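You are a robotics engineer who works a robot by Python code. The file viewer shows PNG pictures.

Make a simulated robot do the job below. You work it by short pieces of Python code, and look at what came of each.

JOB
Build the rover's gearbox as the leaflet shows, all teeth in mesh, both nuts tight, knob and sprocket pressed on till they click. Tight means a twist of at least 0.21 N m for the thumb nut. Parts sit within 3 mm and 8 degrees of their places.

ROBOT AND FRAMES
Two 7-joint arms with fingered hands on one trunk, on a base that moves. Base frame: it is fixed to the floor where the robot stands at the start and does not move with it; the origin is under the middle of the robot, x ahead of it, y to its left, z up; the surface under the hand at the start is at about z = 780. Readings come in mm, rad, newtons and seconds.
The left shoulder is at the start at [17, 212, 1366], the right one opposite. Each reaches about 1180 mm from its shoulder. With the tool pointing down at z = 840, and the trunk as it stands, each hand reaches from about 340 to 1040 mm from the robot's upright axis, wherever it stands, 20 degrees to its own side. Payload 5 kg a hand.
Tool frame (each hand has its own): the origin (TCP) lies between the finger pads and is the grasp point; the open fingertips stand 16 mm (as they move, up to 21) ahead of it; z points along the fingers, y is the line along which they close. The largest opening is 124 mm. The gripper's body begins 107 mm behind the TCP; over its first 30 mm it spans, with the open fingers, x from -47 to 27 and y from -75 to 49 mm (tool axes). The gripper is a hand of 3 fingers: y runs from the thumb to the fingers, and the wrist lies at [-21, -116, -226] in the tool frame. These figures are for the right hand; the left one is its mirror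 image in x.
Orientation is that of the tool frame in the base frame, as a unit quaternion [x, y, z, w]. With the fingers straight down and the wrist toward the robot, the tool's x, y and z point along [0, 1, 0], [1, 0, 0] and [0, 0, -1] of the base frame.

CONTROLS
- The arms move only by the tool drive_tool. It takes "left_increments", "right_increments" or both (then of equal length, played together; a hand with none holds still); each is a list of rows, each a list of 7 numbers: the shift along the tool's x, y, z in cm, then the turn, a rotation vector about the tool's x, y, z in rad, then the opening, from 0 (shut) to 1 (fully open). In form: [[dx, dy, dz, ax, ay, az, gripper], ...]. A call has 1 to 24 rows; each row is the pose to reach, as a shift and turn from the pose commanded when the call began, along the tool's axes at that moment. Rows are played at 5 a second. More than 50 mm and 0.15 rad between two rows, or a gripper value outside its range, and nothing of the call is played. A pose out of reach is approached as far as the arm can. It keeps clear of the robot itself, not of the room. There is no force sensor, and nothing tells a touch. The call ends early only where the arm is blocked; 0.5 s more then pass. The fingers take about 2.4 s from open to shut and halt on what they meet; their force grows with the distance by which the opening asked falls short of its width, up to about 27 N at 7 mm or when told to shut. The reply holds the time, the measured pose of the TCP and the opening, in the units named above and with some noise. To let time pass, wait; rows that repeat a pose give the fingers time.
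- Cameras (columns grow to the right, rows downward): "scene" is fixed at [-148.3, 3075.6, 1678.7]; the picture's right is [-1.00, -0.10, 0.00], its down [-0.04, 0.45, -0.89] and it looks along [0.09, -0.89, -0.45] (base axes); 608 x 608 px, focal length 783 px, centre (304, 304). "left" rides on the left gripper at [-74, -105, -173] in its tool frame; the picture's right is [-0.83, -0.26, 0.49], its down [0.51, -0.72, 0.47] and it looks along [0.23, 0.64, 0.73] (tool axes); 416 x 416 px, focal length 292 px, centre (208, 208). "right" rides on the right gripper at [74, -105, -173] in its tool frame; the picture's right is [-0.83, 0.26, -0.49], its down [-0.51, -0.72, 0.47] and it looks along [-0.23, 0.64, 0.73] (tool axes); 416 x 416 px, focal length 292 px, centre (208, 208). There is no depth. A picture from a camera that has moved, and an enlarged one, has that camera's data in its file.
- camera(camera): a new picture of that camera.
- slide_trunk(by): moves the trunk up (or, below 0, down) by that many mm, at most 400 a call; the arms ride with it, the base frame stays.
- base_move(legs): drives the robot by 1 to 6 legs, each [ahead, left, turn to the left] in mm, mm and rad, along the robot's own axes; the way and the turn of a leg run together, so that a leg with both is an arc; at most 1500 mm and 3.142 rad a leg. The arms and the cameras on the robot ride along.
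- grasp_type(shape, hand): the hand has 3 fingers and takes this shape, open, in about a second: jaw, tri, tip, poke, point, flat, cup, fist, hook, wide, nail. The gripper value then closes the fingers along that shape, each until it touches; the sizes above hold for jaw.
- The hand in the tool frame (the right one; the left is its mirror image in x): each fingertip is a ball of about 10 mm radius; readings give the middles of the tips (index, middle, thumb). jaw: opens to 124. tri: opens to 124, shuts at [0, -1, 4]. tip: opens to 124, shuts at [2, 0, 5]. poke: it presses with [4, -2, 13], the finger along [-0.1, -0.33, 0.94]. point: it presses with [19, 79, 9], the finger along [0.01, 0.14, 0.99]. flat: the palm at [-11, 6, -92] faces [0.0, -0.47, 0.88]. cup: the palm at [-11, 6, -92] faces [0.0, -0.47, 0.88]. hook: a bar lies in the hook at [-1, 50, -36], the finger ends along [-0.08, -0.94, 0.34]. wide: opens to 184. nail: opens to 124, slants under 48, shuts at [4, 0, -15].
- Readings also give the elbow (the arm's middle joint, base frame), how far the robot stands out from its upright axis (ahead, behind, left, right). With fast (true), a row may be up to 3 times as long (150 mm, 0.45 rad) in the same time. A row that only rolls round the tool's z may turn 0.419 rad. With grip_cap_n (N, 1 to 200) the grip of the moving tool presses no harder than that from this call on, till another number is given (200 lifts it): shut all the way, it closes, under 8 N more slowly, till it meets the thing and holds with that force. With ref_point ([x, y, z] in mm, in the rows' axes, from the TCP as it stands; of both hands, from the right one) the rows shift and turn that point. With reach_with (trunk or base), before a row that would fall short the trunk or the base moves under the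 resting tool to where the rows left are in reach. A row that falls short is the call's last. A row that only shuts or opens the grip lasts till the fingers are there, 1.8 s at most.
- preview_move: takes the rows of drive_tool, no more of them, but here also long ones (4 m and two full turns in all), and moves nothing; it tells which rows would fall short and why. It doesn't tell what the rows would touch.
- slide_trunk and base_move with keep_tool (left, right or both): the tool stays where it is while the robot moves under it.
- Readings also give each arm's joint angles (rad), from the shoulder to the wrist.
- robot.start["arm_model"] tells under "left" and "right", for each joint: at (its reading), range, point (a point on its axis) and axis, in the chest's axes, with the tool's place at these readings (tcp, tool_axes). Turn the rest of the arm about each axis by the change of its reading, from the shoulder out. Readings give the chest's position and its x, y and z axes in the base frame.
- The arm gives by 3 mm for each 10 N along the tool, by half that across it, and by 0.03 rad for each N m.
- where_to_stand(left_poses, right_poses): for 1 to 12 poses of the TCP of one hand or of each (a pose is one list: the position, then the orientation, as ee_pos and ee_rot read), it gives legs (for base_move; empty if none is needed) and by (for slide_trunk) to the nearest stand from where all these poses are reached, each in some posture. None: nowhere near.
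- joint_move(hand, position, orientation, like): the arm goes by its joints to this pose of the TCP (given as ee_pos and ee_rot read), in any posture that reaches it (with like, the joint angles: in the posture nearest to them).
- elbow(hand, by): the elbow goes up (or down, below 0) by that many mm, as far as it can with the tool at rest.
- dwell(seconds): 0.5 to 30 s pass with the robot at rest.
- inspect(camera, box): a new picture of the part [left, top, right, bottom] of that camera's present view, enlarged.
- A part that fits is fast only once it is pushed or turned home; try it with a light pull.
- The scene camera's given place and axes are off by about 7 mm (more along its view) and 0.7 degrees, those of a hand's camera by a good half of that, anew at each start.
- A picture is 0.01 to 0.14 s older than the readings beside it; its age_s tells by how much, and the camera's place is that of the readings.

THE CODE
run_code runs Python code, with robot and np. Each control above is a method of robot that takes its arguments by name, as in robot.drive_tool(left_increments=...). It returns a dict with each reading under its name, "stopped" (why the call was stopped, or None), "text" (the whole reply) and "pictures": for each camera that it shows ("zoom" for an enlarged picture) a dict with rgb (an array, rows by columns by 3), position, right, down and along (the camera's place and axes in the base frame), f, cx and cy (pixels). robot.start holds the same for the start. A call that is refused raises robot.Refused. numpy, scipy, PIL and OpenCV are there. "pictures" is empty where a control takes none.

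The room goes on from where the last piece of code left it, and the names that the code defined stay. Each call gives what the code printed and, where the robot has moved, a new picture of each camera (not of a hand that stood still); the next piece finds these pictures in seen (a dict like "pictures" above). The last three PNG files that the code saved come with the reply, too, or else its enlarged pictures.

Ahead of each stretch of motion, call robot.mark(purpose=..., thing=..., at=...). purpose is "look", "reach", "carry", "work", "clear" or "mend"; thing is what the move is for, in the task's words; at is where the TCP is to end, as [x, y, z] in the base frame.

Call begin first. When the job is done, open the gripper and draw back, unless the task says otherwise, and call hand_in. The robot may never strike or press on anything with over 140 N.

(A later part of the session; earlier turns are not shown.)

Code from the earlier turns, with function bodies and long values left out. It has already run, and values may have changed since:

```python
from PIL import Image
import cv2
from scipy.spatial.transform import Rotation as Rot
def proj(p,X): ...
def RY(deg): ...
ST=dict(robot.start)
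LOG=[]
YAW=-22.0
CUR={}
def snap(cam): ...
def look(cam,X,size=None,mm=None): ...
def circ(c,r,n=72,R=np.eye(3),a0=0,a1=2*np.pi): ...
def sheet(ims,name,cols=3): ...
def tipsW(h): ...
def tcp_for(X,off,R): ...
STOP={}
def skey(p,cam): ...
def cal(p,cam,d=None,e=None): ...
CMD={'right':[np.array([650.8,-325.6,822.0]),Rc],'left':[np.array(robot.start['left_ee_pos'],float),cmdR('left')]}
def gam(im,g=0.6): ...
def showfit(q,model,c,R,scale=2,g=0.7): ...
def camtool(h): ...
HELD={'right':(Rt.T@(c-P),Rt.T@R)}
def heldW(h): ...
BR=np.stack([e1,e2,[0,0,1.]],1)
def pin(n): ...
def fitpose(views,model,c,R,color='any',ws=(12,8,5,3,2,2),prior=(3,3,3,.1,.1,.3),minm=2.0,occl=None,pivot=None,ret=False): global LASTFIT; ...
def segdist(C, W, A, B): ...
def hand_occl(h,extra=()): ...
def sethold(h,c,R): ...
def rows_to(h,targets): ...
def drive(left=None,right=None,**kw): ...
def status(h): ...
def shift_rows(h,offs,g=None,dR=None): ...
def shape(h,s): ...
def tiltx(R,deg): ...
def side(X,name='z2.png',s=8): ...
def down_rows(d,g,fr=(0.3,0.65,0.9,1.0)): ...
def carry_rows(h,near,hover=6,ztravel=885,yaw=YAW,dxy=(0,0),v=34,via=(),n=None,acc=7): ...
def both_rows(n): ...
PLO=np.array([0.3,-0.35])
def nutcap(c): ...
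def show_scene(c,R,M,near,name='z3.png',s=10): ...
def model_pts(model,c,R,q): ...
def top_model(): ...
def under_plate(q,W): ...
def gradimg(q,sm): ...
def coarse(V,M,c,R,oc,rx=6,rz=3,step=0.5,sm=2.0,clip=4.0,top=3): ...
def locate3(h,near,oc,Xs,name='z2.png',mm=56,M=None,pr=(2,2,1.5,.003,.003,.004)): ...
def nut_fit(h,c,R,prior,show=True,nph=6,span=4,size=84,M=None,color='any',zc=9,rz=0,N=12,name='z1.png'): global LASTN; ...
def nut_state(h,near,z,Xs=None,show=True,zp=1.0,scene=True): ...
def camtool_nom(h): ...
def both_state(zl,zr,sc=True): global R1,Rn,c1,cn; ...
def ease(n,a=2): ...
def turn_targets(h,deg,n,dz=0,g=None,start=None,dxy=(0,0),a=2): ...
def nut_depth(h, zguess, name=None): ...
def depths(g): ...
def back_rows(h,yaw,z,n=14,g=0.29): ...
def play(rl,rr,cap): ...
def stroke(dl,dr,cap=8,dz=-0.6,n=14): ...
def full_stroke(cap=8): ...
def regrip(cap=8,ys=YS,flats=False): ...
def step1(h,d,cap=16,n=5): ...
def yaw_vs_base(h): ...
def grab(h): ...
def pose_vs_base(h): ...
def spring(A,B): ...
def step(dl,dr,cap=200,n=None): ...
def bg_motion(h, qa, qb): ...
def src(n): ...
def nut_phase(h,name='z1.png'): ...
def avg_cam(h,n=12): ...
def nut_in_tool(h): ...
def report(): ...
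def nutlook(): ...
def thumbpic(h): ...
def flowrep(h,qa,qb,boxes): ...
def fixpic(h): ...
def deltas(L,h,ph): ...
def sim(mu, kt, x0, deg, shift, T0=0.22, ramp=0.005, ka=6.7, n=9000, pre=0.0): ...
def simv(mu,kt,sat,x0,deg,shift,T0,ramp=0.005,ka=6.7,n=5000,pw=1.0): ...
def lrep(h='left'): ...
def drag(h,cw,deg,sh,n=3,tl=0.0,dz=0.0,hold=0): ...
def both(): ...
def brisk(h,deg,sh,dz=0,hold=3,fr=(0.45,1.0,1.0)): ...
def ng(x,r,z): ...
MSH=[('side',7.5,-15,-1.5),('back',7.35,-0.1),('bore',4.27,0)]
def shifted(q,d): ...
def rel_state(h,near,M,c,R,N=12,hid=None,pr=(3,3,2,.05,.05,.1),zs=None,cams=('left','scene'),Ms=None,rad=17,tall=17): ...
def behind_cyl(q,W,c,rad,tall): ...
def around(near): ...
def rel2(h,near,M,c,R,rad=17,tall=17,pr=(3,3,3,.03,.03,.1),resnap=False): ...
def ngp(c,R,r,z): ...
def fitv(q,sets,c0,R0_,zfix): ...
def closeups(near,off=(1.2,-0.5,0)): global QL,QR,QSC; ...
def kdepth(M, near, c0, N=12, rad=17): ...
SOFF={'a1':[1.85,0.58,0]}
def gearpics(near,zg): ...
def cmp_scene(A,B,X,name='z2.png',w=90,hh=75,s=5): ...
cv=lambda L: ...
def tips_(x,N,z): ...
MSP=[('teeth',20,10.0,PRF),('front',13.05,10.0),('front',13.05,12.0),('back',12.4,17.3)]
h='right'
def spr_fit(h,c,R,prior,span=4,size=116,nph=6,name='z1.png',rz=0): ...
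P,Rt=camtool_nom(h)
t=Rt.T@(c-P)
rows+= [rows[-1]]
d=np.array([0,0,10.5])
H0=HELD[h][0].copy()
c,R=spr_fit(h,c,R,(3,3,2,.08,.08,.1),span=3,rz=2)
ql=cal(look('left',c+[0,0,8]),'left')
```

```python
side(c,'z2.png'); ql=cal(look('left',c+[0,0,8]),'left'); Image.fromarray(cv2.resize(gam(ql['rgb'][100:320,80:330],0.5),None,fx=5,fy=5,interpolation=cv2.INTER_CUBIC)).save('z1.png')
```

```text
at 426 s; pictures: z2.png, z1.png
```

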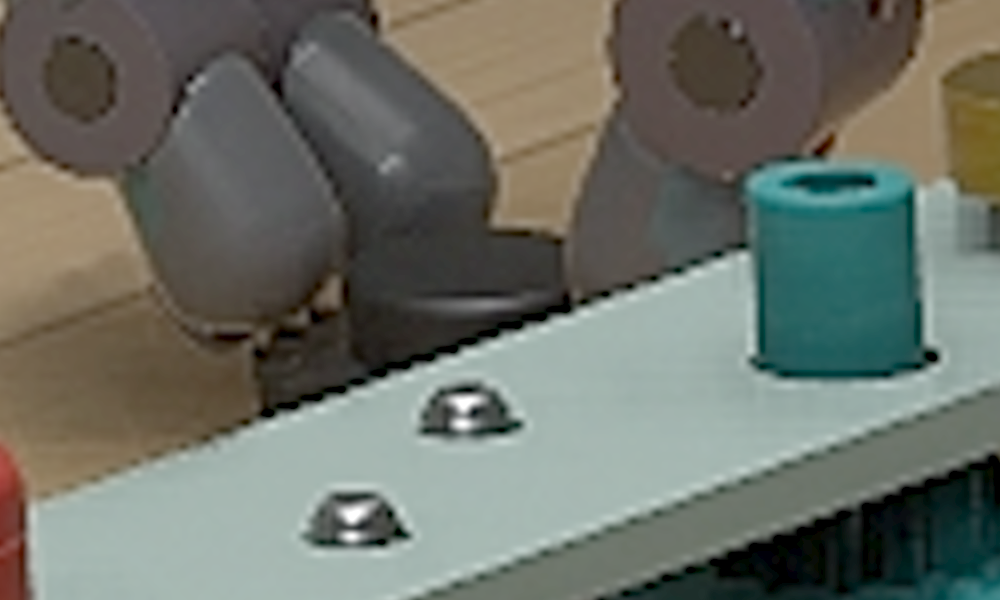

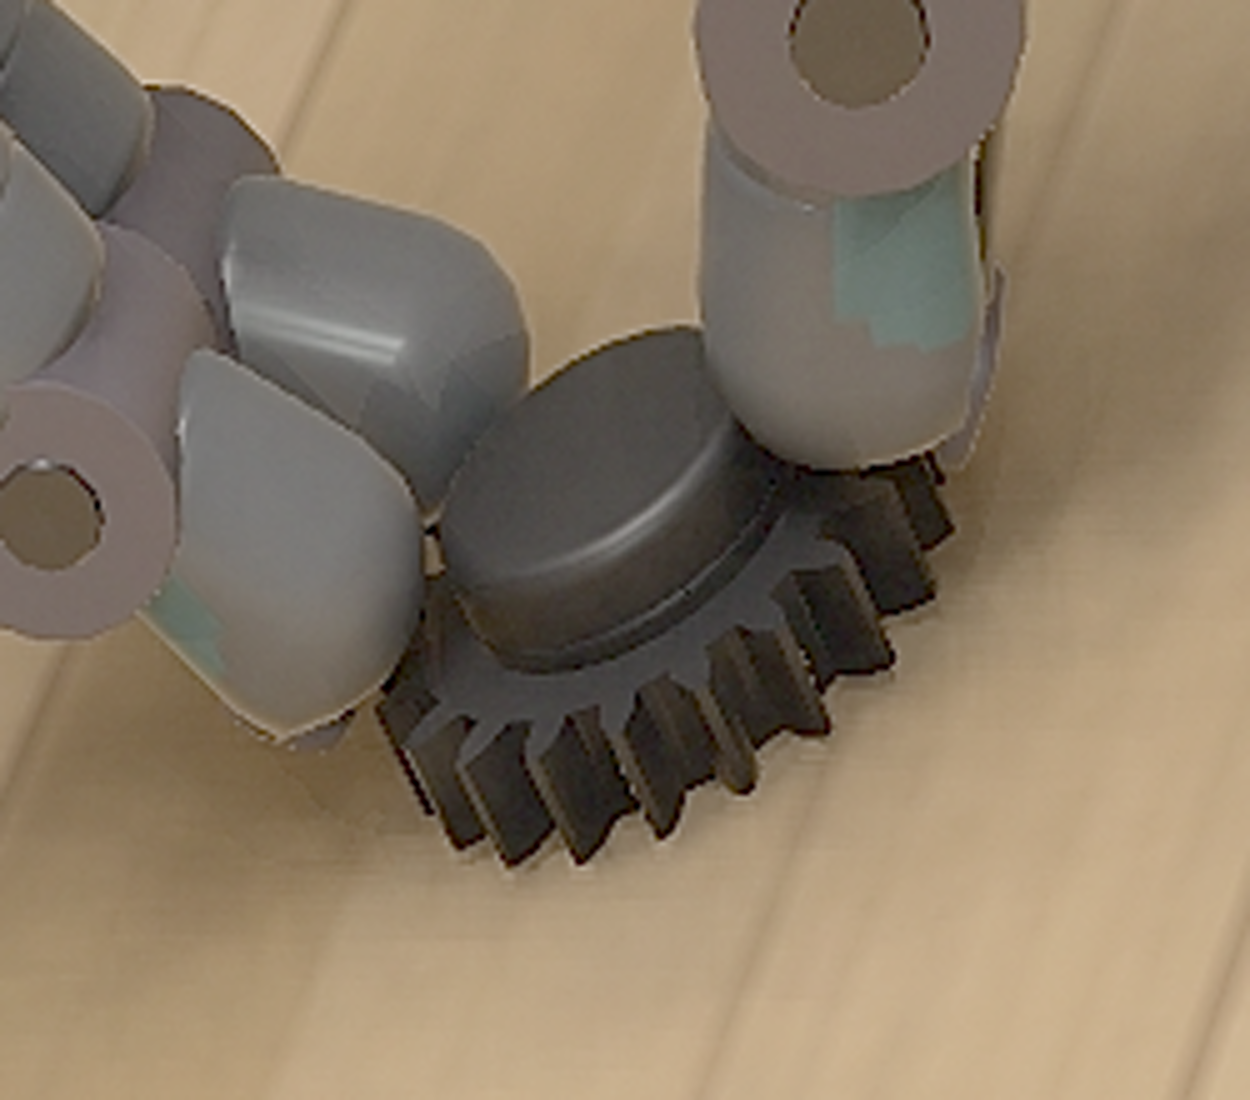

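```python
last={}
for L in LOG:
    for hh in ('right','left'):
        if hh+'_ee_pos' in L and L['time_s']<127:
            key=(tuple(np.round(np.array(L[hh+'_ee_pos'])/2)),round(L[hh+'_opening']/1.5),L[hh+'_shape'])
            if last.get(hh)!=key and (L[hh+'_ee_pos'][2]<830 or L[hh+'_shape']=='nail'):
                T=L[hh+'_fingertips']; R_=Rot.from_quat(L[hh+'_ee_rot']).as_matrix()
                print(hh[0],L['time_s'],L[hh+'_shape'],np.round(L[hh+'_ee_pos']).astype(int).tolist(),L[hh+'_opening'],T[0],T[2],'zt',np.round((L[hh+'_ee_pos']+np.array(T)@R_.T)[[0,2],2]-780,1))
            last[hh]=key
```

```text
r 5.1 tri [650, -326, 822] 29.6 [12.1, 23.2, 5.1] [0.2, -22.3, 2.6] zt [37.  39.3]
r 6.6 tri [650, -326, 822] 0.0 [13.7, 5.0, 4.4] [-0.1, -6.6, 2.9] zt [37.6 39.1]
r 9.4 tri [730, -352, 802] 38.8 [12.2, 29.5, 5.9] [-0.7, -30.6, 4.2] zt [16.2 17.7]
r 11.1 tri [731, -355, 805] 16.8 [11.7, 17.4, 5.0] [0.6, -19.1, 3.1] zt [19.9 21.6]
r 12.4 tri [731, -352, 824] 13.0 [11.5, 13.1, 4.1] [0.8, -12.2, 2.3] zt [40.1 41.9]
r 24.9 nail [674, -65, 920] 114.6 [1.3, 68.8, 3.8] [-0.1, -70.2, 3.2] zt [135.7 136.3]
r 27.6 nail [684, -337, 913] 50.5 [3.4, 34.5, -13.8] [2.9, -33.2, -15.9] zt [146.9 149.2]
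r 31.3 nail [622, -280, 914] 43.4 [2.8, 31.8, -15.1] [2.4, -32.1, -16.0] zt [148.7 149.7]
r 34.0 nail [683, -492, 794] 27.3 [4.3, 24.2, -14.0] [3.4, -24.2, -16.1] zt [27.9 30. ]
r 36.3 nail [683, -493, 775] 10.7 [5.8, 12.4, -15.1] [3.5, -18.4, -16.5] zt [10.  11.4]
r 37.6 nail [684, -493, 798] 9.3 [5.8, 13.1, -13.7] [3.5, -18.4, -16.5] zt [32.2 35. ]
r 38.8 nail [683, -493, 800] 9.3 [5.8, 13.1, -13.7] [3.5, -18.4, -16.5] zt [33.5 36.3]
r 42.7 nail [679, -71, 858] 9.3 [5.8, 13.1, -13.7] [3.5, -18.4, -16.5] zt [92.2 95. ]
r 43.7 nail [677, -72, 850] 9.5 [5.8, 13.1, -13.7] [3.5, -18.4, -16.5] zt [83.2 86. ]
r 44.9 nail [678, -70, 830] 9.5 [5.8, 13.1, -13.7] [3.5, -18.4, -16.5] zt [63.9 66.7]
r 47.8 nail [688, -101, 909] 27.4 [4.1, 23.6, -14.1] [1.7, -24.8, -15.8] zt [142.8 144.5]
r 56.7 tri [832, -405, 818] 34.8 [12.0, 25.4, 5.8] [-0.9, -27.3, 2.8] zt [33.1 35.3]
r 58.2 tri [833, -408, 804] 27.7 [11.8, 23.2, 5.4] [0.0, -25.7, 2.3] zt [18.6 20.7]
r 59.3 tri [831, -408, 804] 24.4 [11.7, 19.4, 5.2] [1.5, -20.1, 2.9] zt [18.8 20.4]
r 60.6 tri [830, -408, 810] 17.8 [12.6, 17.8, 5.5] [-0.6, -20.2, 3.6] zt [24.7 26. ]
r 62.8 nail [830, -406, 833] 114.6 [0.4, 68.0, 4.2] [0.5, -71.1, 1.9] zt [49.7 49.7]
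r 64.9 nail [833, -410, 802] 43.5 [3.3, 32.2, -13.9] [2.3, -32.6, -16.1] zt [35.9 38.1]
r 67.3 nail [828, -410, 786] 21.5 [5.0, 19.4, -15.2] [2.8, -23.3, -17.3] zt [20.8 22.9]
r 68.4 nail [830, -411, 800] 19.5 [5.7, 18.2, -14.1] [2.8, -23.3, -17.3] zt [34.5 37.7]
r 72.6 nail [678, -71, 874] 18.0 [5.7, 18.2, -14.1] [3.4, -23.3, -16.1] zt [108.5 108.4]
r 73.9 nail [679, -70, 857] 18.1 [5.7, 18.2, -14.1] [3.4, -23.3, -16.1] zt [92.2 92.1]
r 75.8 nail [678, -70, 811] 18.6 [5.7, 18.2, -14.1] [3.4, -23.3, -16.1] zt [46.  45.7]
r 79.9 nail [545, -102, 800] 27.1 [3.9, 24.4, -13.7] [3.2, -24.2, -16.8] zt [33.2 36.5]
r 82.4 nail [545, -101, 777] 8.9 [5.5, 12.9, -14.3] [3.3, -18.6, -17.8] zt [11.7 15.2]
r 85.1 nail [651, -98, 863] 8.6 [5.5, 12.9, -14.3] [3.4, -17.5, -15.4] zt [97.1 98.4]
r 86.5 nail [651, -100, 848] 8.8 [5.5, 12.9, -14.3] [2.5, -17.7, -17.1] zt [82.1 84.9]
r 87.9 nail [649, -100, 818] 8.9 [5.5, 12.9, -14.3] [2.5, -17.7, -17.1] zt [52.5 55.3]
r 92.9 nail [617, -428, 799] 33.0 [3.7, 26.9, -14.7] [3.3, -28.0, -16.4] zt [35. 34.]
r 94.6 nail [617, -430, 782] 31.5 [3.9, 25.6, -15.3] [2.9, -22.3, -17.0] zt [19.1 18.4]
r 96.7 nail [616, -429, 796] 19.0 [5.4, 20.5, -14.2] [2.7, -17.3, -17.4] zt [31.6 32.9]
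r 98.2 nail [616, -429, 796] 33.7 [4.5, 27.2, -15.0] [2.8, -27.0, -17.4] zt [32.6 32.2]
r 100.4 nail [621, -429, 784] 22.1 [5.6, 18.3, -15.4] [3.1, -22.7, -17.0] zt [20.5 20. ]
r 101.7 nail [619, -427, 799] 18.7 [5.3, 17.9, -14.4] [2.7, -23.3, -16.2] zt [34.  33.7]
r 105.7 nail [651, -98, 872] 17.9 [5.3, 17.9, -14.4] [3.0, -22.2, -16.4] zt [106.8 106.9]
r 107.0 nail [649, -98, 858] 17.9 [5.3, 17.9, -14.4] [3.0, -22.2, -16.4] zt [93.6 93.7]
r 108.7 nail [650, -99, 820] 18.1 [5.3, 17.9, -14.4] [3.0, -22.2, -16.4] zt [54.9 55.1]
r 112.6 nail [814, -183, 807] 27.6 [4.1, 24.4, -13.8] [2.3, -24.2, -17.3] zt [42.3 43.4]
r 115.1 nail [818, -183, 787] 10.4 [6.1, 13.8, -13.7] [3.0, -19.2, -17.6] zt [21.1 23.3]
r 117.9 nail [653, -137, 871] 8.9 [6.1, 13.8, -13.7] [3.4, -18.2, -16.6] zt [105.4 106.8]
r 119.2 nail [652, -136, 859] 8.9 [6.1, 13.8, -13.7] [3.4, -18.2, -16.6] zt [93.  94.4]
r 120.6 nail [651, -136, 825] 8.9 [6.1, 13.8, -13.7] [3.4, -18.2, -16.6] zt [59.7 60.1]
l 121.5 nail [898, 74, 1070] 116.0 [-0.7, 69.7, 3.1] [-0.4, -72.5, 2.1] zt [287.2 288.2]
r 125.5 nail [602, -418, 904] 27.4 [4.2, 23.4, -14.0] [3.4, -25.1, -17.2] zt [140.5 139.4]
l 125.5 nail [843, 337, 800] 34.2 [-3.7, 27.3, -15.4] [-3.9, -27.0, -16.5] zt [37.4 35.5]
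at 426 s; pictures: none, as the robot has not moved
```

```python
h='right'; P=CMD[h][0]
robot.mark(purpose='mend',thing='sprocket',at=[float(P[0]),float(P[1]),818.])
Pn=np.array([717.5,-420.5,818.0]); Rc=CMD[h][1]
drive(right=rows_to(h,[(P+[0,0,1],Rc,0.36),(P+(Pn-P)*0.5,Rc,0.42),(Pn,Rc,0.5)]),grip_cap_n=6)
shape(h,'nail')
snap(h); c,R=spr_fit(h,np.array([717.5,-419.5,780.]),np.eye(3),(4,4,.05,.002,.002,.2),span=6,nph=8)
P,Rt=camtool_nom(h); print('in tool',Rt.T@(c-P))
```

```text
right t 428.4 P [ 718.1 -419.8  818.8] err [0.6 0.7 0.8] yaw -21.76 z-axis [ 31.2 -17.5] open 112.9 tips [[0.3, 67.1, 4.2], [-13.1, -4.8, -52.5], [0.8, -72.1, 1.3]] elbow-wall 305
fit [ 720.42 -419.88  780.01] tilt [-0.27  0.51] phase 3.9 348 393
in tool [ 3.55  0.4  39.1 ]
at 429 s; pictures: scene, right, z1.png
```

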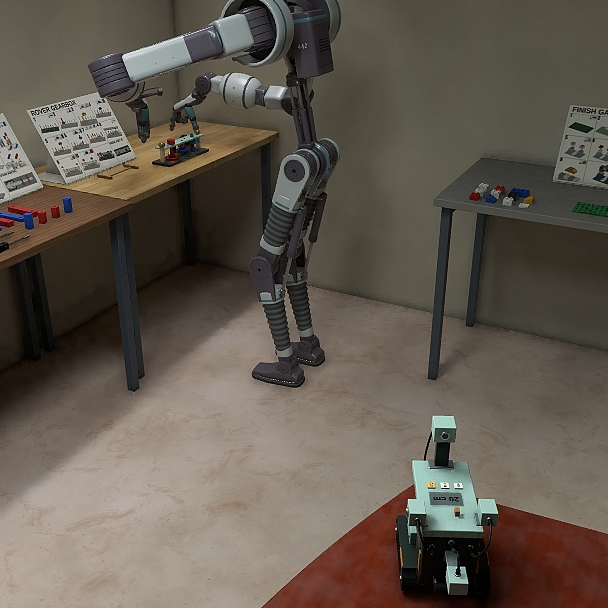

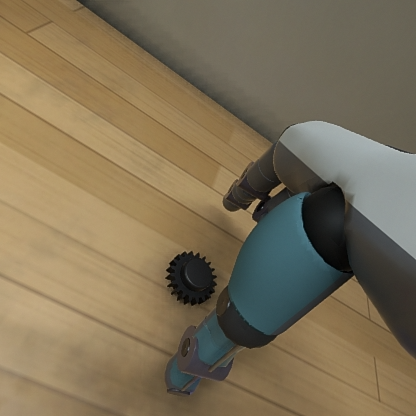

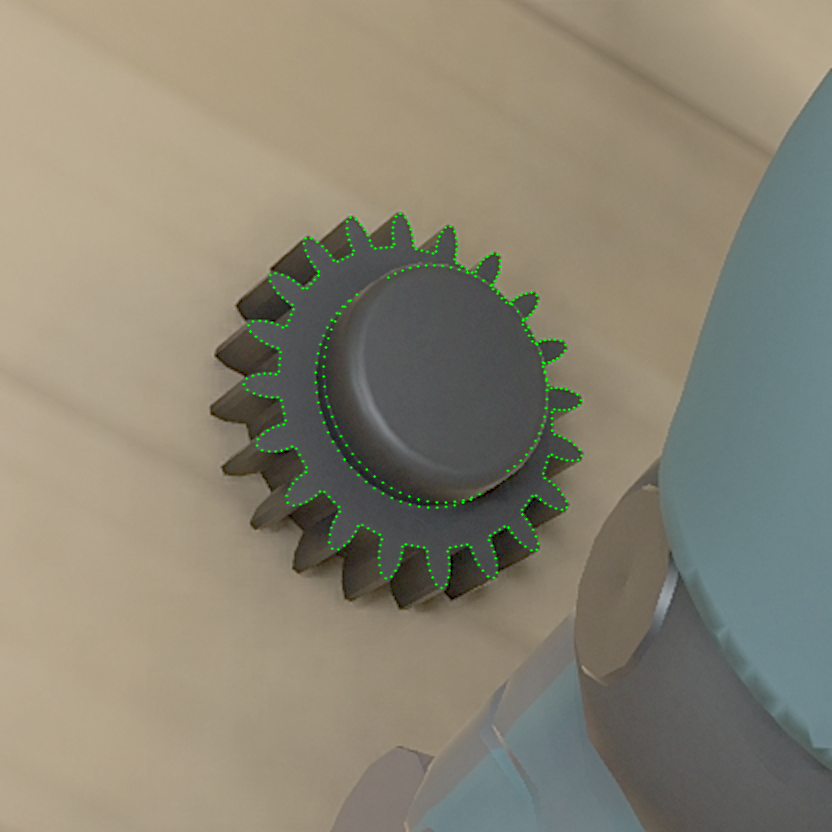

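```python
h='right'; Rg=tiltx(RY(YAW),-3.0); P0_,Rc=CMD[h]; Pt,Rt=camtool_nom(h); t=Rt.T@(c-Pt); cw=P0_+Rc@t+np.array([0.6,0.7,0.8])*0.6
Pg=tcp_for(cw+[0,0,10+11],[3.7,-0.8,-3.3],Rg); print(Pg)
robot.mark(purpose='reach',thing='sprocket',at=[float(a) for a in Pg])
T=[(P0_,Rc,0.25)]+[(P0_+(Pg-P0_)*f,Rg,0.25) for f in (0.3,0.7,1.0)]
drive(right=rows_to(h,T),grip_cap_n=6); status(h)
snap(h); c,R=spr_fit(h,c,R,(4,4,.05,.002,.002,.1),span=4)
P,Rt=camtool_nom(h); print('in tool',Rt.T@(c-P),'zt',tipsW(h)[:,2]-780)
snap('left'); ql=cal(look('left',c+[0,0,8]),'left'); Image.fromarray(cv2.resize(gam(ql['rgb'][90:320,80:330],0.5),None,fx=4,fy=4,interpolation=cv2.INTER_CUBIC)).save('z2.png')
```

```text
[ 720.22 -421.19  797.16]
right t 432.0 P [ 720.  -422.2  796.7] err [-0.22 -1.01 -0.46] yaw -21.85 z-axis [ 47.8 -20.8] open 31.4 tips [[4.0, 24.9, -14.5], [-13.1, -4.6, -56.6], [3.0, -25.3, -16.6]] elbow-wall 309
fit [ 720.88 -419.57  780.01] tilt [-0.65  0.88] phase 3.7 206 236
in tool [ 2.28 -1.58 17.64] zt [32.47 73.   31.95]
at 432 s; pictures: scene, right, z1.png, z2.png
```

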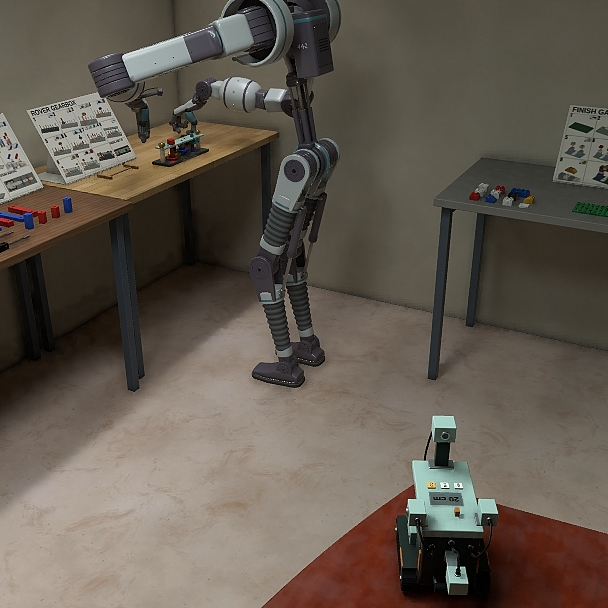

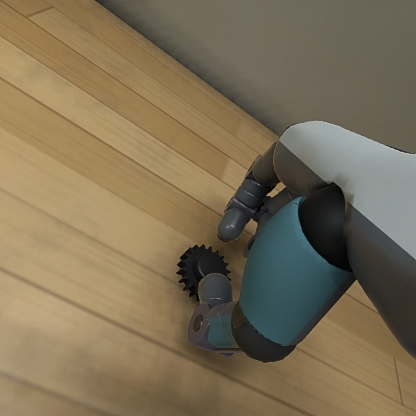

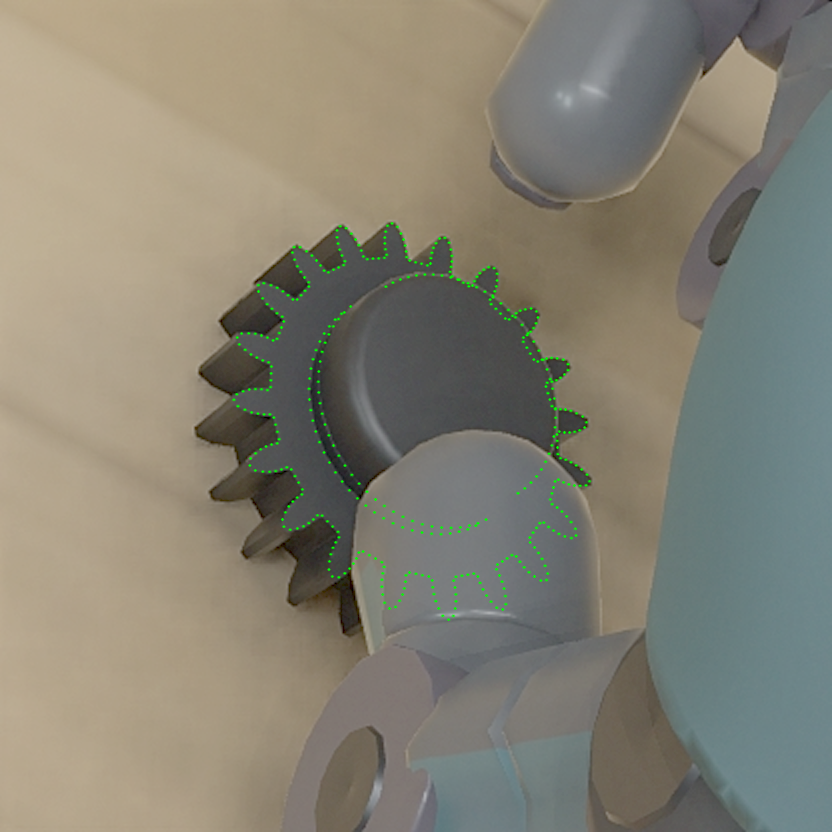

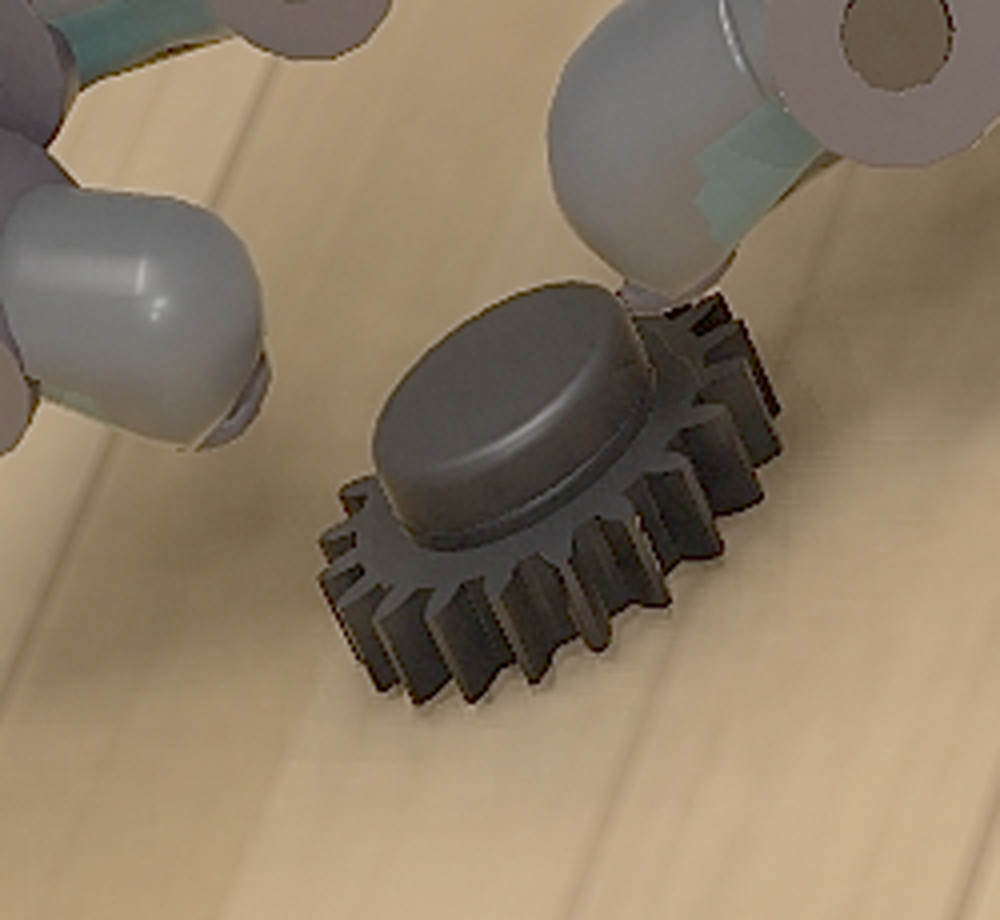

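```python
t=Rt.T@(c-P); d=t-np.array([3.8,-1.3,7.0])
robot.mark(purpose='reach',thing='sprocket',at=[float(a) for a in CMD[h][0]+CMD[h][1]@d])
rows=down_rows(d,0.225,fr=(0.35,0.75,1.0,1.0)); rows+=[rows[-1]]
drive(right=rows,grip_cap_n=6); status(h)
snap(h); c,R=spr_fit(h,c,R,(4,4,.3,.03,.03,.1),span=3); sethold(h,c,R); print('zt',tipsW(h)[:,2]-780)
snap('left'); ql=cal(look('left',c+[0,0,8]),'left'); Image.fromarray(cv2.resize(gam(ql['rgb'][90:320,80:330],0.5),None,fx=4,fy=4,interpolation=cv2.INTER_CUBIC)).save('z2.png')
```

```text
right t 434.2 P [ 719.5 -422.3  787.5] err [-0.41  0.4   0.98] yaw -21.85 z-axis [ 47.8 -20.8] open 19.0 tips [[5.1, 17.9, -14.9], [-13.2, -4.1, -64.9], [2.5, -22.3, -17.5]] elbow-wall 311
fit [ 720.61 -420.35  780.09] tilt [-5.17  7.49] phase 5.4 174 195
in tool [ 2.24 -0.08  7.42] [   3.57   44.54 -999.  ]
zt [23.31 72.12 23.81]
at 434 s; pictures: scene, right, z1.png, z2.png
```

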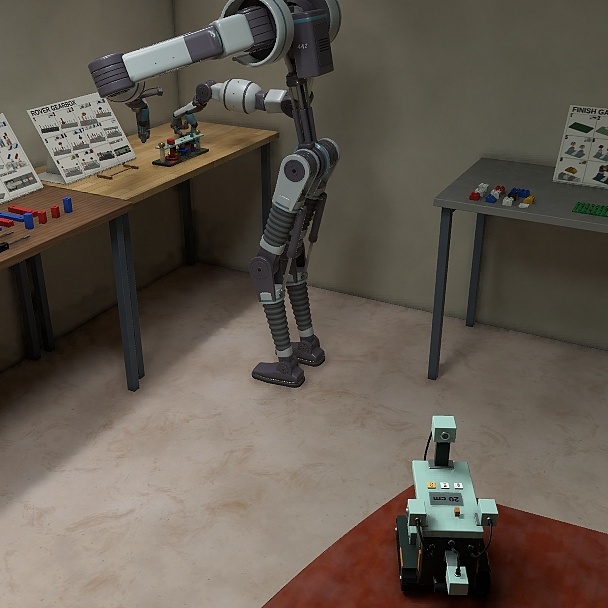

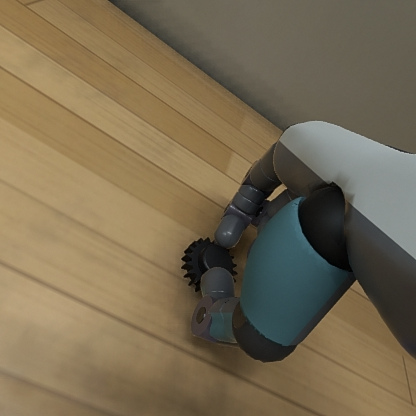

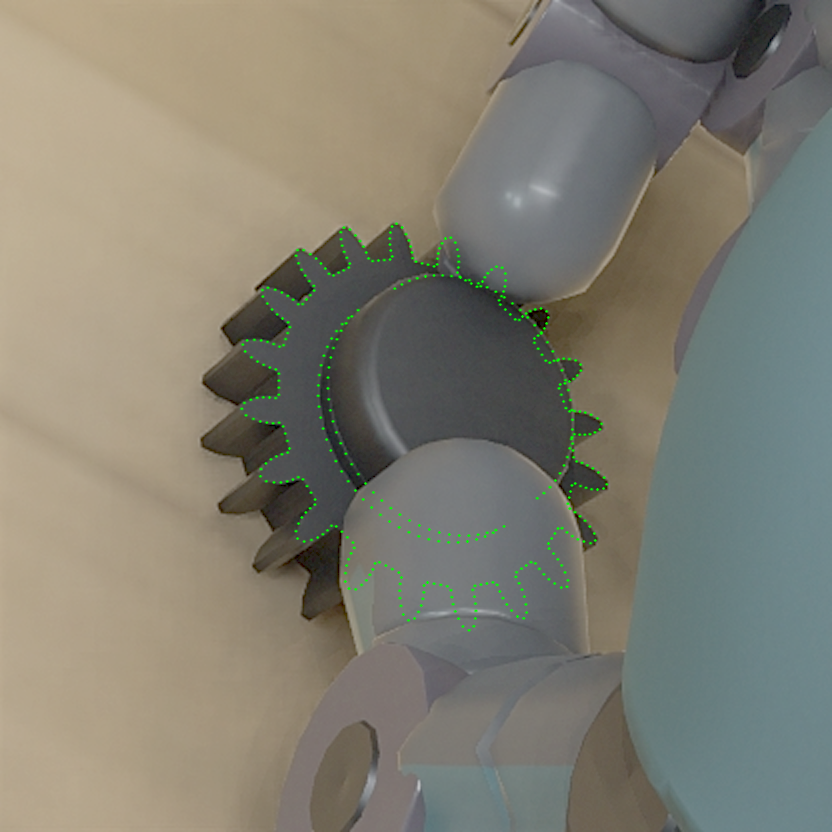

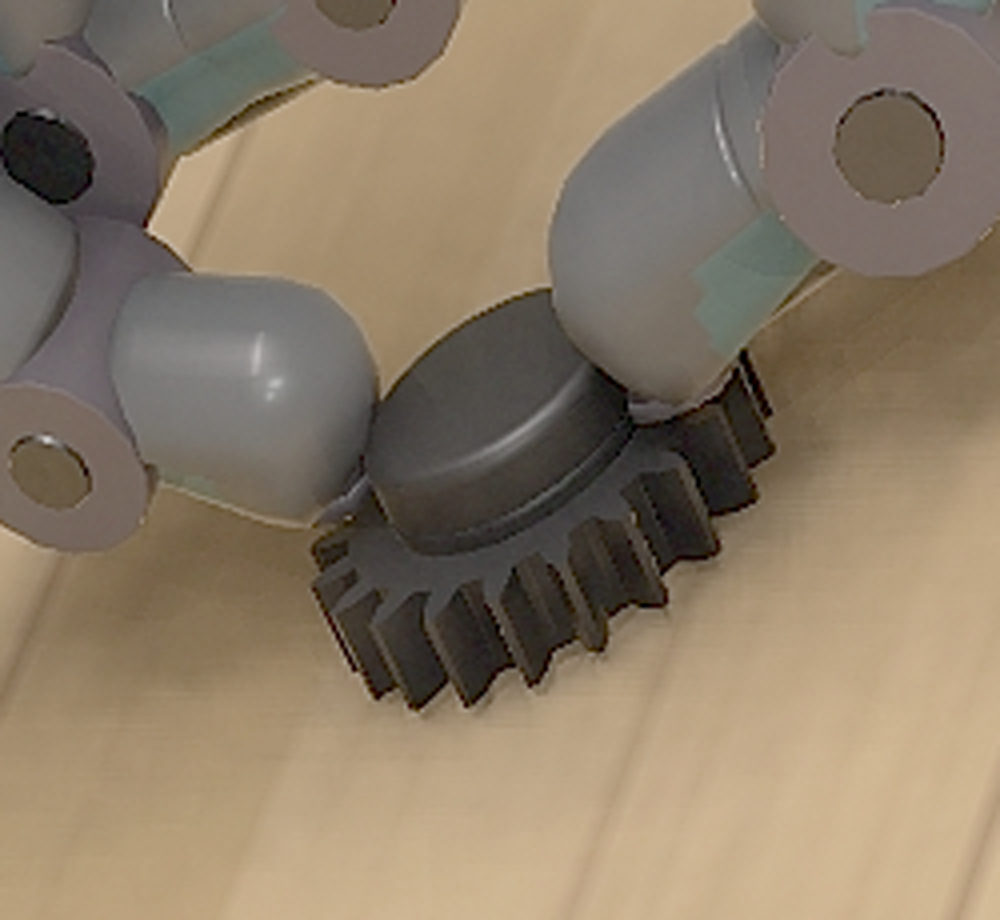

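```python
d=np.array([0,0,11.0]); H0=HELD[h][0].copy()
robot.mark(purpose='carry',thing='sprocket',at=[float(a) for a in CMD[h][0]+d])
drive(right=shift_rows(h,[d*f for f in (0.25,0.65,1.0)]),grip_cap_n=6); status(h)
snap(h); c,R=heldW(h); c,R=spr_fit(h,c,R,(3,3,2,.08,.08,.1),span=3,rz=2); sethold(h,c,R); print('slip',HELD[h][0]-H0)
snap('left'); ql=cal(look('left',c+[0,0,8]),'left'); Image.fromarray(cv2.resize(gam(ql['rgb'][90:340,80:330],0.5),None,fx=4,fy=4,interpolation=cv2.INTER_CUBIC)).save('z2.png')
```

```text
right t 435.1 P [ 720.3 -422.2  797.3] err [ 0.39  0.5  -0.22] yaw -21.85 z-axis [ 47.8 -20.8] open 16.9 tips [[5.2, 17.6, -13.0], [-12.8, -3.7, -70.5], [1.8, -22.0, -16.2]] elbow-wall 308
fit [ 719.64 -419.35  790.01] tilt [-4.02 33.73] phase 6.4 176 204
in tool [ 2.41 -2.05  7.19] [  28.35   35.82 -998.96]
slip [ 0.17 -1.97 -0.23]
at 435 s; pictures: scene, right, z1.png, z2.png
```

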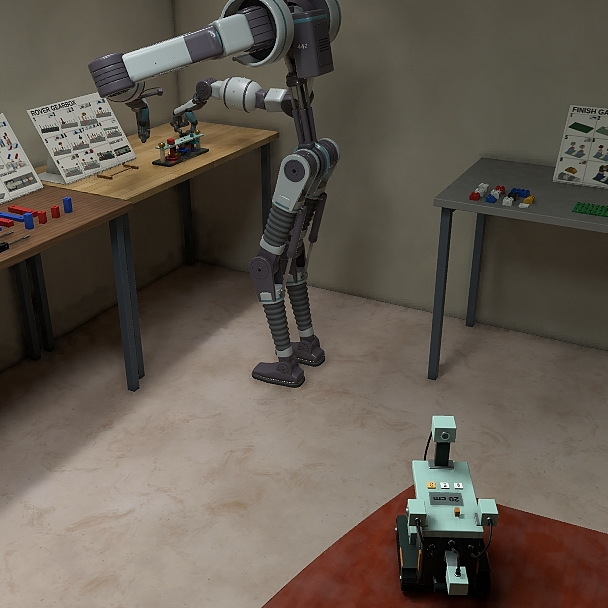

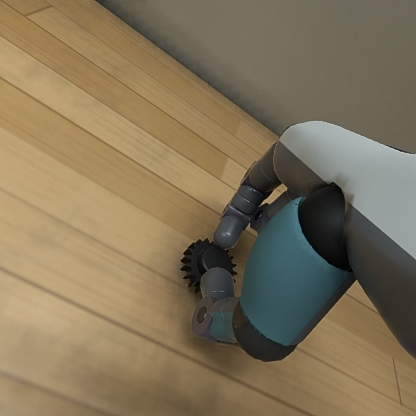

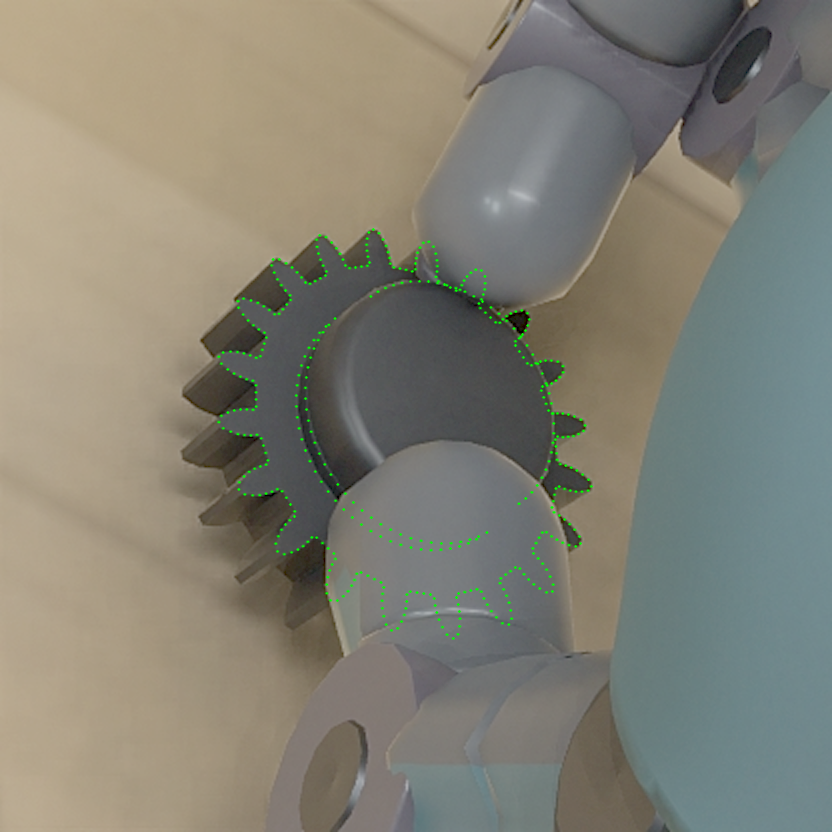

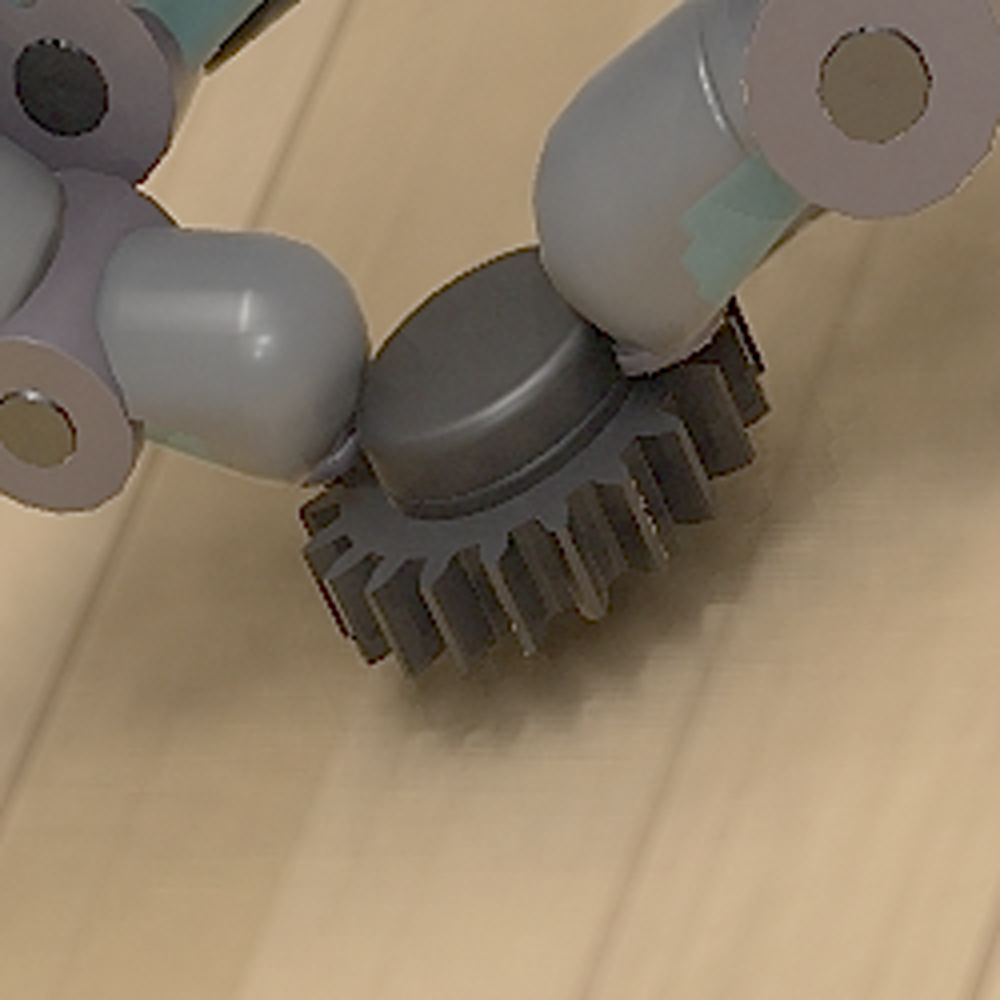

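```python
S=pin('a5')+[0,0,13]; snap('left'); snap('scene'); ims=[]
QL5=cal(look('left',S+[0,0,-3],size=70),'left'); d=coarse([QL5],MSH,S,np.eye(3),None,6,0,0.33,top=1)[0][0]
sL,_,a,b=fitpose([QL5],MSH,S+d,np.eye(3),ws=(4,3,2),prior=(3,3,.05,.002,.002,.01)); print('left: shaft',sL-S,a,b); im=showfit(QL5,MSH,sL,np.eye(3),2,.6)
REF5={}
for n,Mr,z in (('post2',[('ring',3.0,0),('side',3.9,-4.5,-1.2)],0),('a4',[('ring',1.95,0),('bore',4.7,-3)],0)):
    X=pin(n)+(sL-S); d=coarse([QL5],Mr,X,np.eye(3),None,2,0,0.2,top=1)[0][0]; cr,_,a,b=fitpose([QL5],Mr,X+d,np.eye(3),ws=(3,2,2),prior=(3,3,.05,.002,.002,.01)); REF5[n]=(Mr,cr-sL); print(n,'against nominal',cr-X,a,b)
    for u,v in proj(QL5,circ(cr,Mr[0][1],24))*2-0.5: cv2.circle(im,(int(u*16),int(v*16)),12,(255,0,255),-1,cv2.LINE_AA,4)
QS5=cal(look('scene',S),'scene'); d=coarse([QS5],MSH,S,np.eye(3),None,5,0,0.33,top=1)[0][0]
sS,_,a,b=fitpose([QS5],MSH,S+d,np.eye(3),ws=(3,2,2),prior=(3,3,.05,.002,.002,.01)); SOFF['a5']=(sS-S).tolist(); print('scene: shaft',sS-S,a,b)
im2=showfit(QS5,MSH,sS,np.eye(3),12,.55); u,v=(proj(QS5,sS-[0,0,5])*12).astype(int); sheet([im,im2[v-416:v+416,u-416:u+416]],'z2.png',2)
h='right'; rows=carry_rows(h,'a5',hover=19.5,ztravel=893,v=32,acc=7,dxy=(3,0)); print(len(rows),robot.preview_move(right_increments=rows)['text'][:30])
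Pe=CMD[h][0]+CMD[h][1]@np.array(rows[-1][:3])*10
robot.mark(purpose='carry',thing='sprocket',at=[float(a) for a in Pe])
drive(right=rows,grip_cap_n=6); status(h)
snap(h); c,R=heldW(h); c,R=spr_fit(h,c,R,(3,3,1.0,.08,.08,.1),span=3); sethold(h,c,R)
```

```text
left: shaft [-1.98  2.61 -0.  ] 110 111
post2 against nominal [-0.81 -0.31  0.  ] 32 35
a4 against nominal [ 0.39 -1.09  0.  ] 47 51
scene: shaft [-0.34  0.38 -0.  ] 95 108
16 every row is in reach
right fi
right t 438.8 P [ 626.  -165.4  885.9] err [ 0.13 -0.28 -0.85] yaw -21.79 z-axis [44.2 13.1] open 16.6 tips [[5.2, 17.6, -13.0], [-12.3, -2.8, -70.9], [3.0, -21.8, -16.0]] elbow-wall 323
fit [ 625.12 -160.72  878.67] tilt [18.59  3.26] phase 5.8 169 197
in tool [ 3.81 -2.81  7.24] [  38.46   52.28 -997.89]
at 439 s; pictures: scene, right, z2.png, z1.png
```

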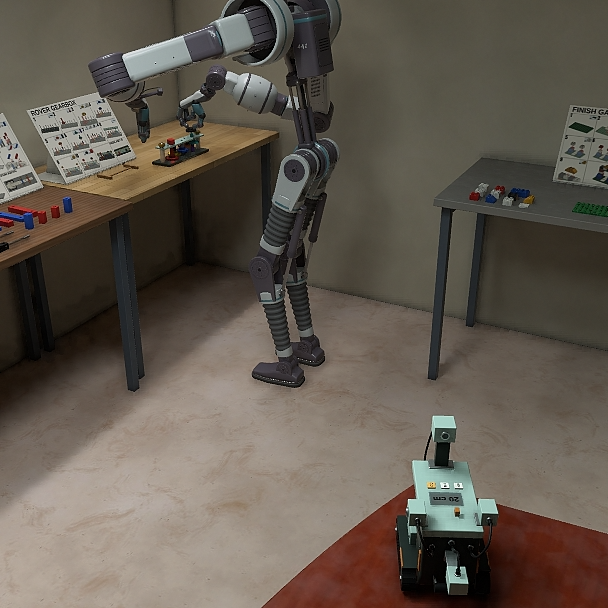

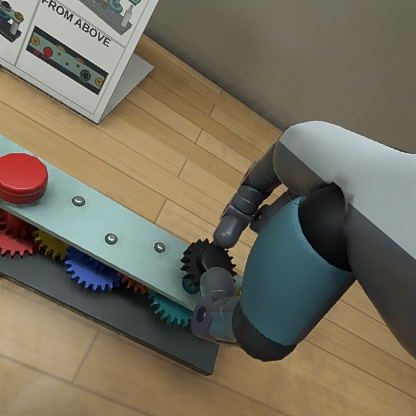

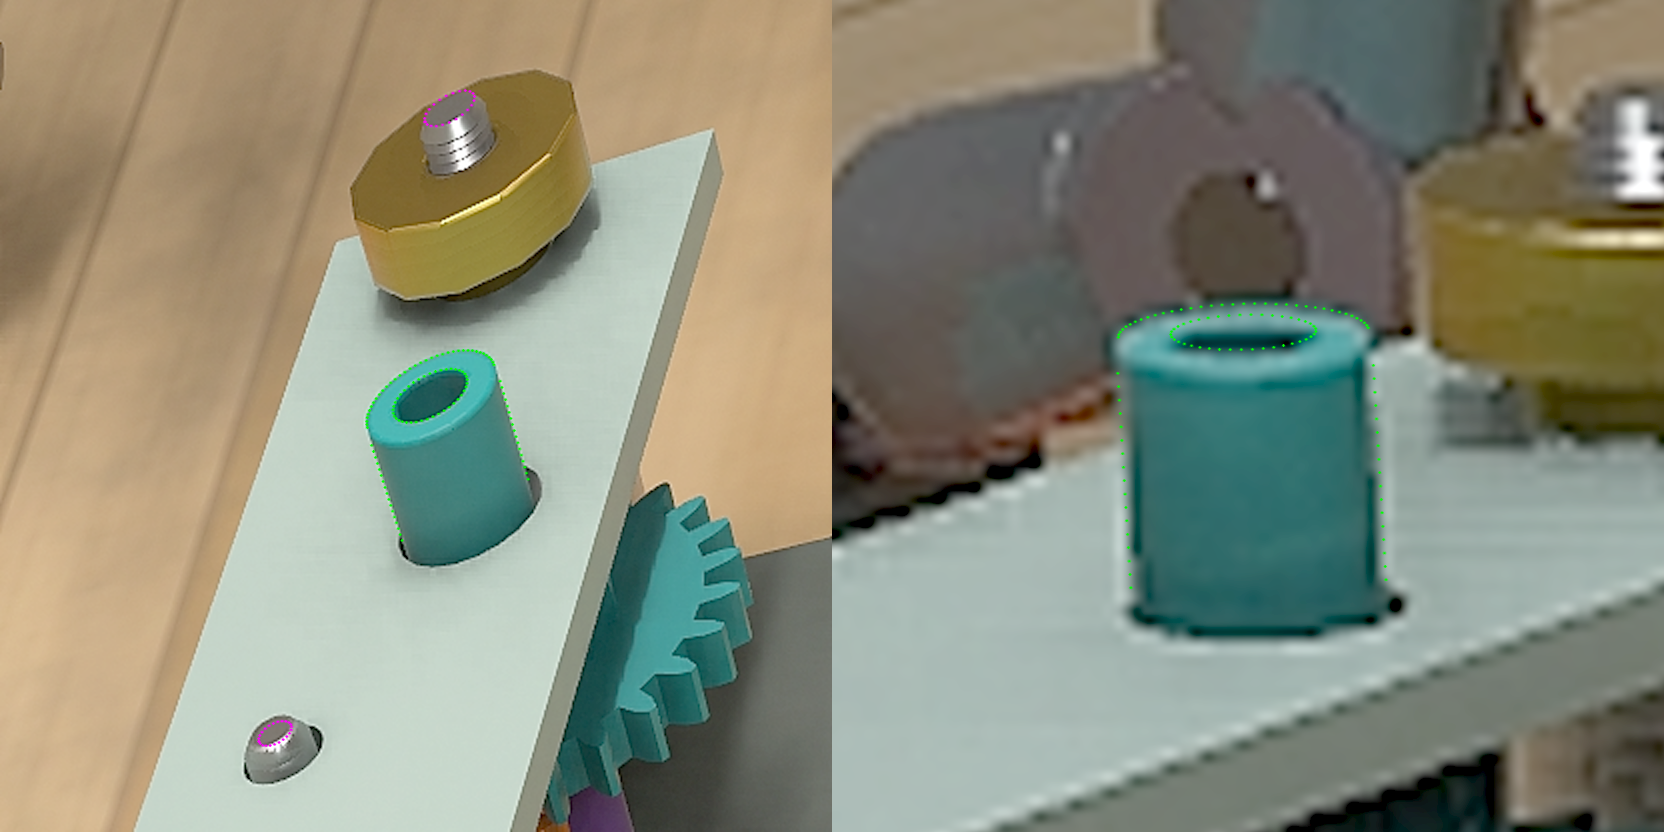

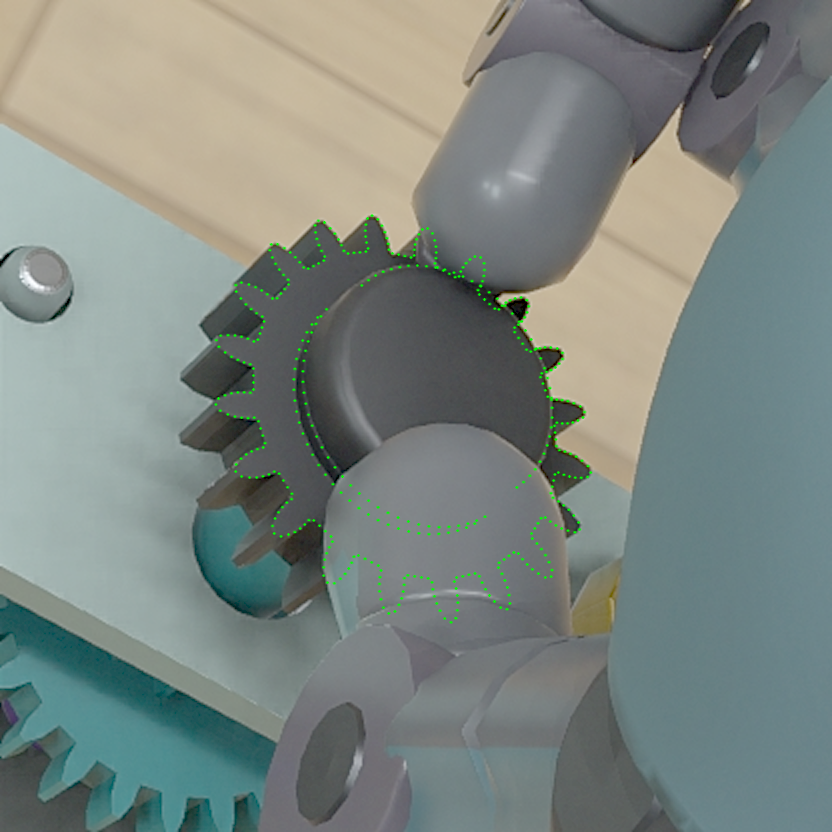

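```python
def nail_occl(h):
    P,Rt=camtool(h); T=np.array(ST[h+'_fingertips'],float)
    caps=[(T[0],T[0]+[0,20,-13],11.5),(T[2],T[2]+[0,-18,-16],12),(T[0]+[0,-4,7],T[0]+[0,2,7],6),(T[2]+[0,4,7],T[2]+[0,-2,7],6)]
    caps=[(P+Rt@a,P+Rt@b,r) for a,b,r in caps]
    def f(q,W):
        o=np.zeros(len(W),bool)
        for A,B,rr in caps: o|=segdist(q['position'],W,A,B)<rr
        return o
    return f
def rel3(c,R,resnap=True,zguess=None):
    h='right'; S=pin('a5')+[0,0,13]; V=[]; ims=[]
    if resnap:
        for cam in ('right','left','scene'): snap(cam)
    STOP.pop(skey(CUR[h],h),None); o1=nail_occl(h); ho=hand_occl(h); cW,RW=heldW(h)
    dA=pin('a4')-S; yawb=Rot.from_euler('z',-0.7,degrees=True).as_matrix(); dA=yawb@dA; dP=yawb@(pin('post2')-S)
    MR=[('side',7.5,-15.5,-1.5),('ring',1.95,dA[2],dA[:2]),('bore',4.7,-16,dA[:2]+(BR@np.r_[PLO,0])[:2]),('front',8.3,-16,(BR@np.r_[PLO,0])[:2])]
    ML=[('side',7.5,-15.5,-1.5),('ring',1.95,dA[2],dA[:2]),('bore',4.7,-16,dA[:2]+(BR@np.r_[PLO,0])[:2]),('front',8.3,-16,(BR@np.r_[PLO,0])[:2])]
    for cam,Mv,size in (('right',MR,130),('left',ML,70)):
        q=cal(look(cam,S+[2,8,0],size=size),cam); cc=cW if cam=='right' else c
        oc=lambda q,W:(o1(q,W)|(ho(q,W) if cam=='right' else False))|behind_cyl(q,W,cc,22.5,10)
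        best=None
        for d,s in coarse([q],Mv,S,np.eye(3),oc,6,0,0.33,top=2):
            r=fitpose([q],Mv,S+d,np.eye(3),ws=(3,2,2),prior=(3,3,.05,.002,.002,.004),occl=oc)
            if best is None or r[2]>best[2]: best=r
        cs,Rs,n,m=best; print(cam,'sees shaft at',cs-S,n,m); q2=shifted(q,cs-S); q2['ref']=(Mv,Rs); V.append(q2)
        if cam=='right': c=cW-(cs-S); R=RW
    q=shifted(cal(look('scene',S),'scene'),np.array(SOFF['a5'])+[0,0,-0.4]); q['ref']=(MSH,np.eye(3)); q['model']=MSPS; V.append(q)
    def ocs(cc): return lambda q,W:o1(q,W)|(behind_cyl(q,W,cc+[0,0,10.5],12.6,6.3)&(np.linalg.norm((W-cc)[:,:2],axis=1)>15))
    d=coarse(V[:1],MSP,c,R,ocs(c),2,0,0.25,top=1)[0][0]
    c1,R1,n,m=fitpose(V[:1],MSP,c+d,R,ws=(3,2,2),prior=(2,2,.7,.05,.05,.1),occl=ocs(c)); print('hand camera alone',c1-S,R1[:2,2]*1000,n,m)
    d=coarse(V[1:2],MSP,c1,R1,ocs(c1),3,0,0.25,top=1)[0][0]
    cl,Rl,n,m=fitpose(V[1:2],MSP,c1+d,R1,ws=(3,2,2),prior=(2,2,.01,.02,.02,.05),occl=ocs(c1)); print('left camera at that height',cl-S,Rl[:2,2]*1000,n,m)
    d=coarse(V[2:],MSP,c1,R1,ocs(c1),3,0,0.25,top=1)[0][0]*[1,0,0]
    cs,Rs,n,m=fitpose(V[2:],MSP,c1+d,R1,ws=(3,2,1.5),prior=(2,.05,2,.01,.01,.01),occl=ocs(c1)); print('scene camera at that y',cs-S,Rs[:2,2]*1000,n,m)
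    for k,(q,cc,RR) in enumerate(zip(V,(c1,cl,cs),(R1,Rl,Rs))):
        sc=7 if k==2 else 2; im=showfit(q,q.get('model',MSP),cc,RR,sc,.45); Pm,_,_=model_pts(q['ref'][0],S,q['ref'][1],q)
        for u,v in proj(q,S+Pm@q['ref'][1].T)*sc-0.5: cv2.circle(im,(int(u*16),int(v*16)),12,(255,0,255),-1,cv2.LINE_AA,4)
        if sc>2:
            u,v=(proj(q,S+[0,0,4])*sc).astype(int); im=im[max(v-330,0):v+330,max(u-330,0):u+330]
        ims.append(cv2.resize(im,(660,660),interpolation=cv2.INTER_AREA))
    sheet(ims,'z1.png',3); global LV; LV=V; return c1,R1,cl,cs
MSPS=[('front',21.0,0.9),('side',21.4,1.5,9.5),('side',13,11,15),('back',12.4,17.3)]
c,R,cl,cs=rel3(c,R)
```

```text
right sees shaft at [-1.04  1.28  0.  ] 61 75
left sees shaft at [-1.8   2.82 -0.  ] 78 105
hand camera alone [ 2.49 -0.49  6.7 ] [19.44  3.43] 167 195
left camera at that height [ 2.86 -1.05  6.7 ] [12.01 10.05] 179 196
scene camera at that y [ 3.05 -0.49  7.18] [18.39  2.54] 60 61
at 439 s; pictures: z1.png
```

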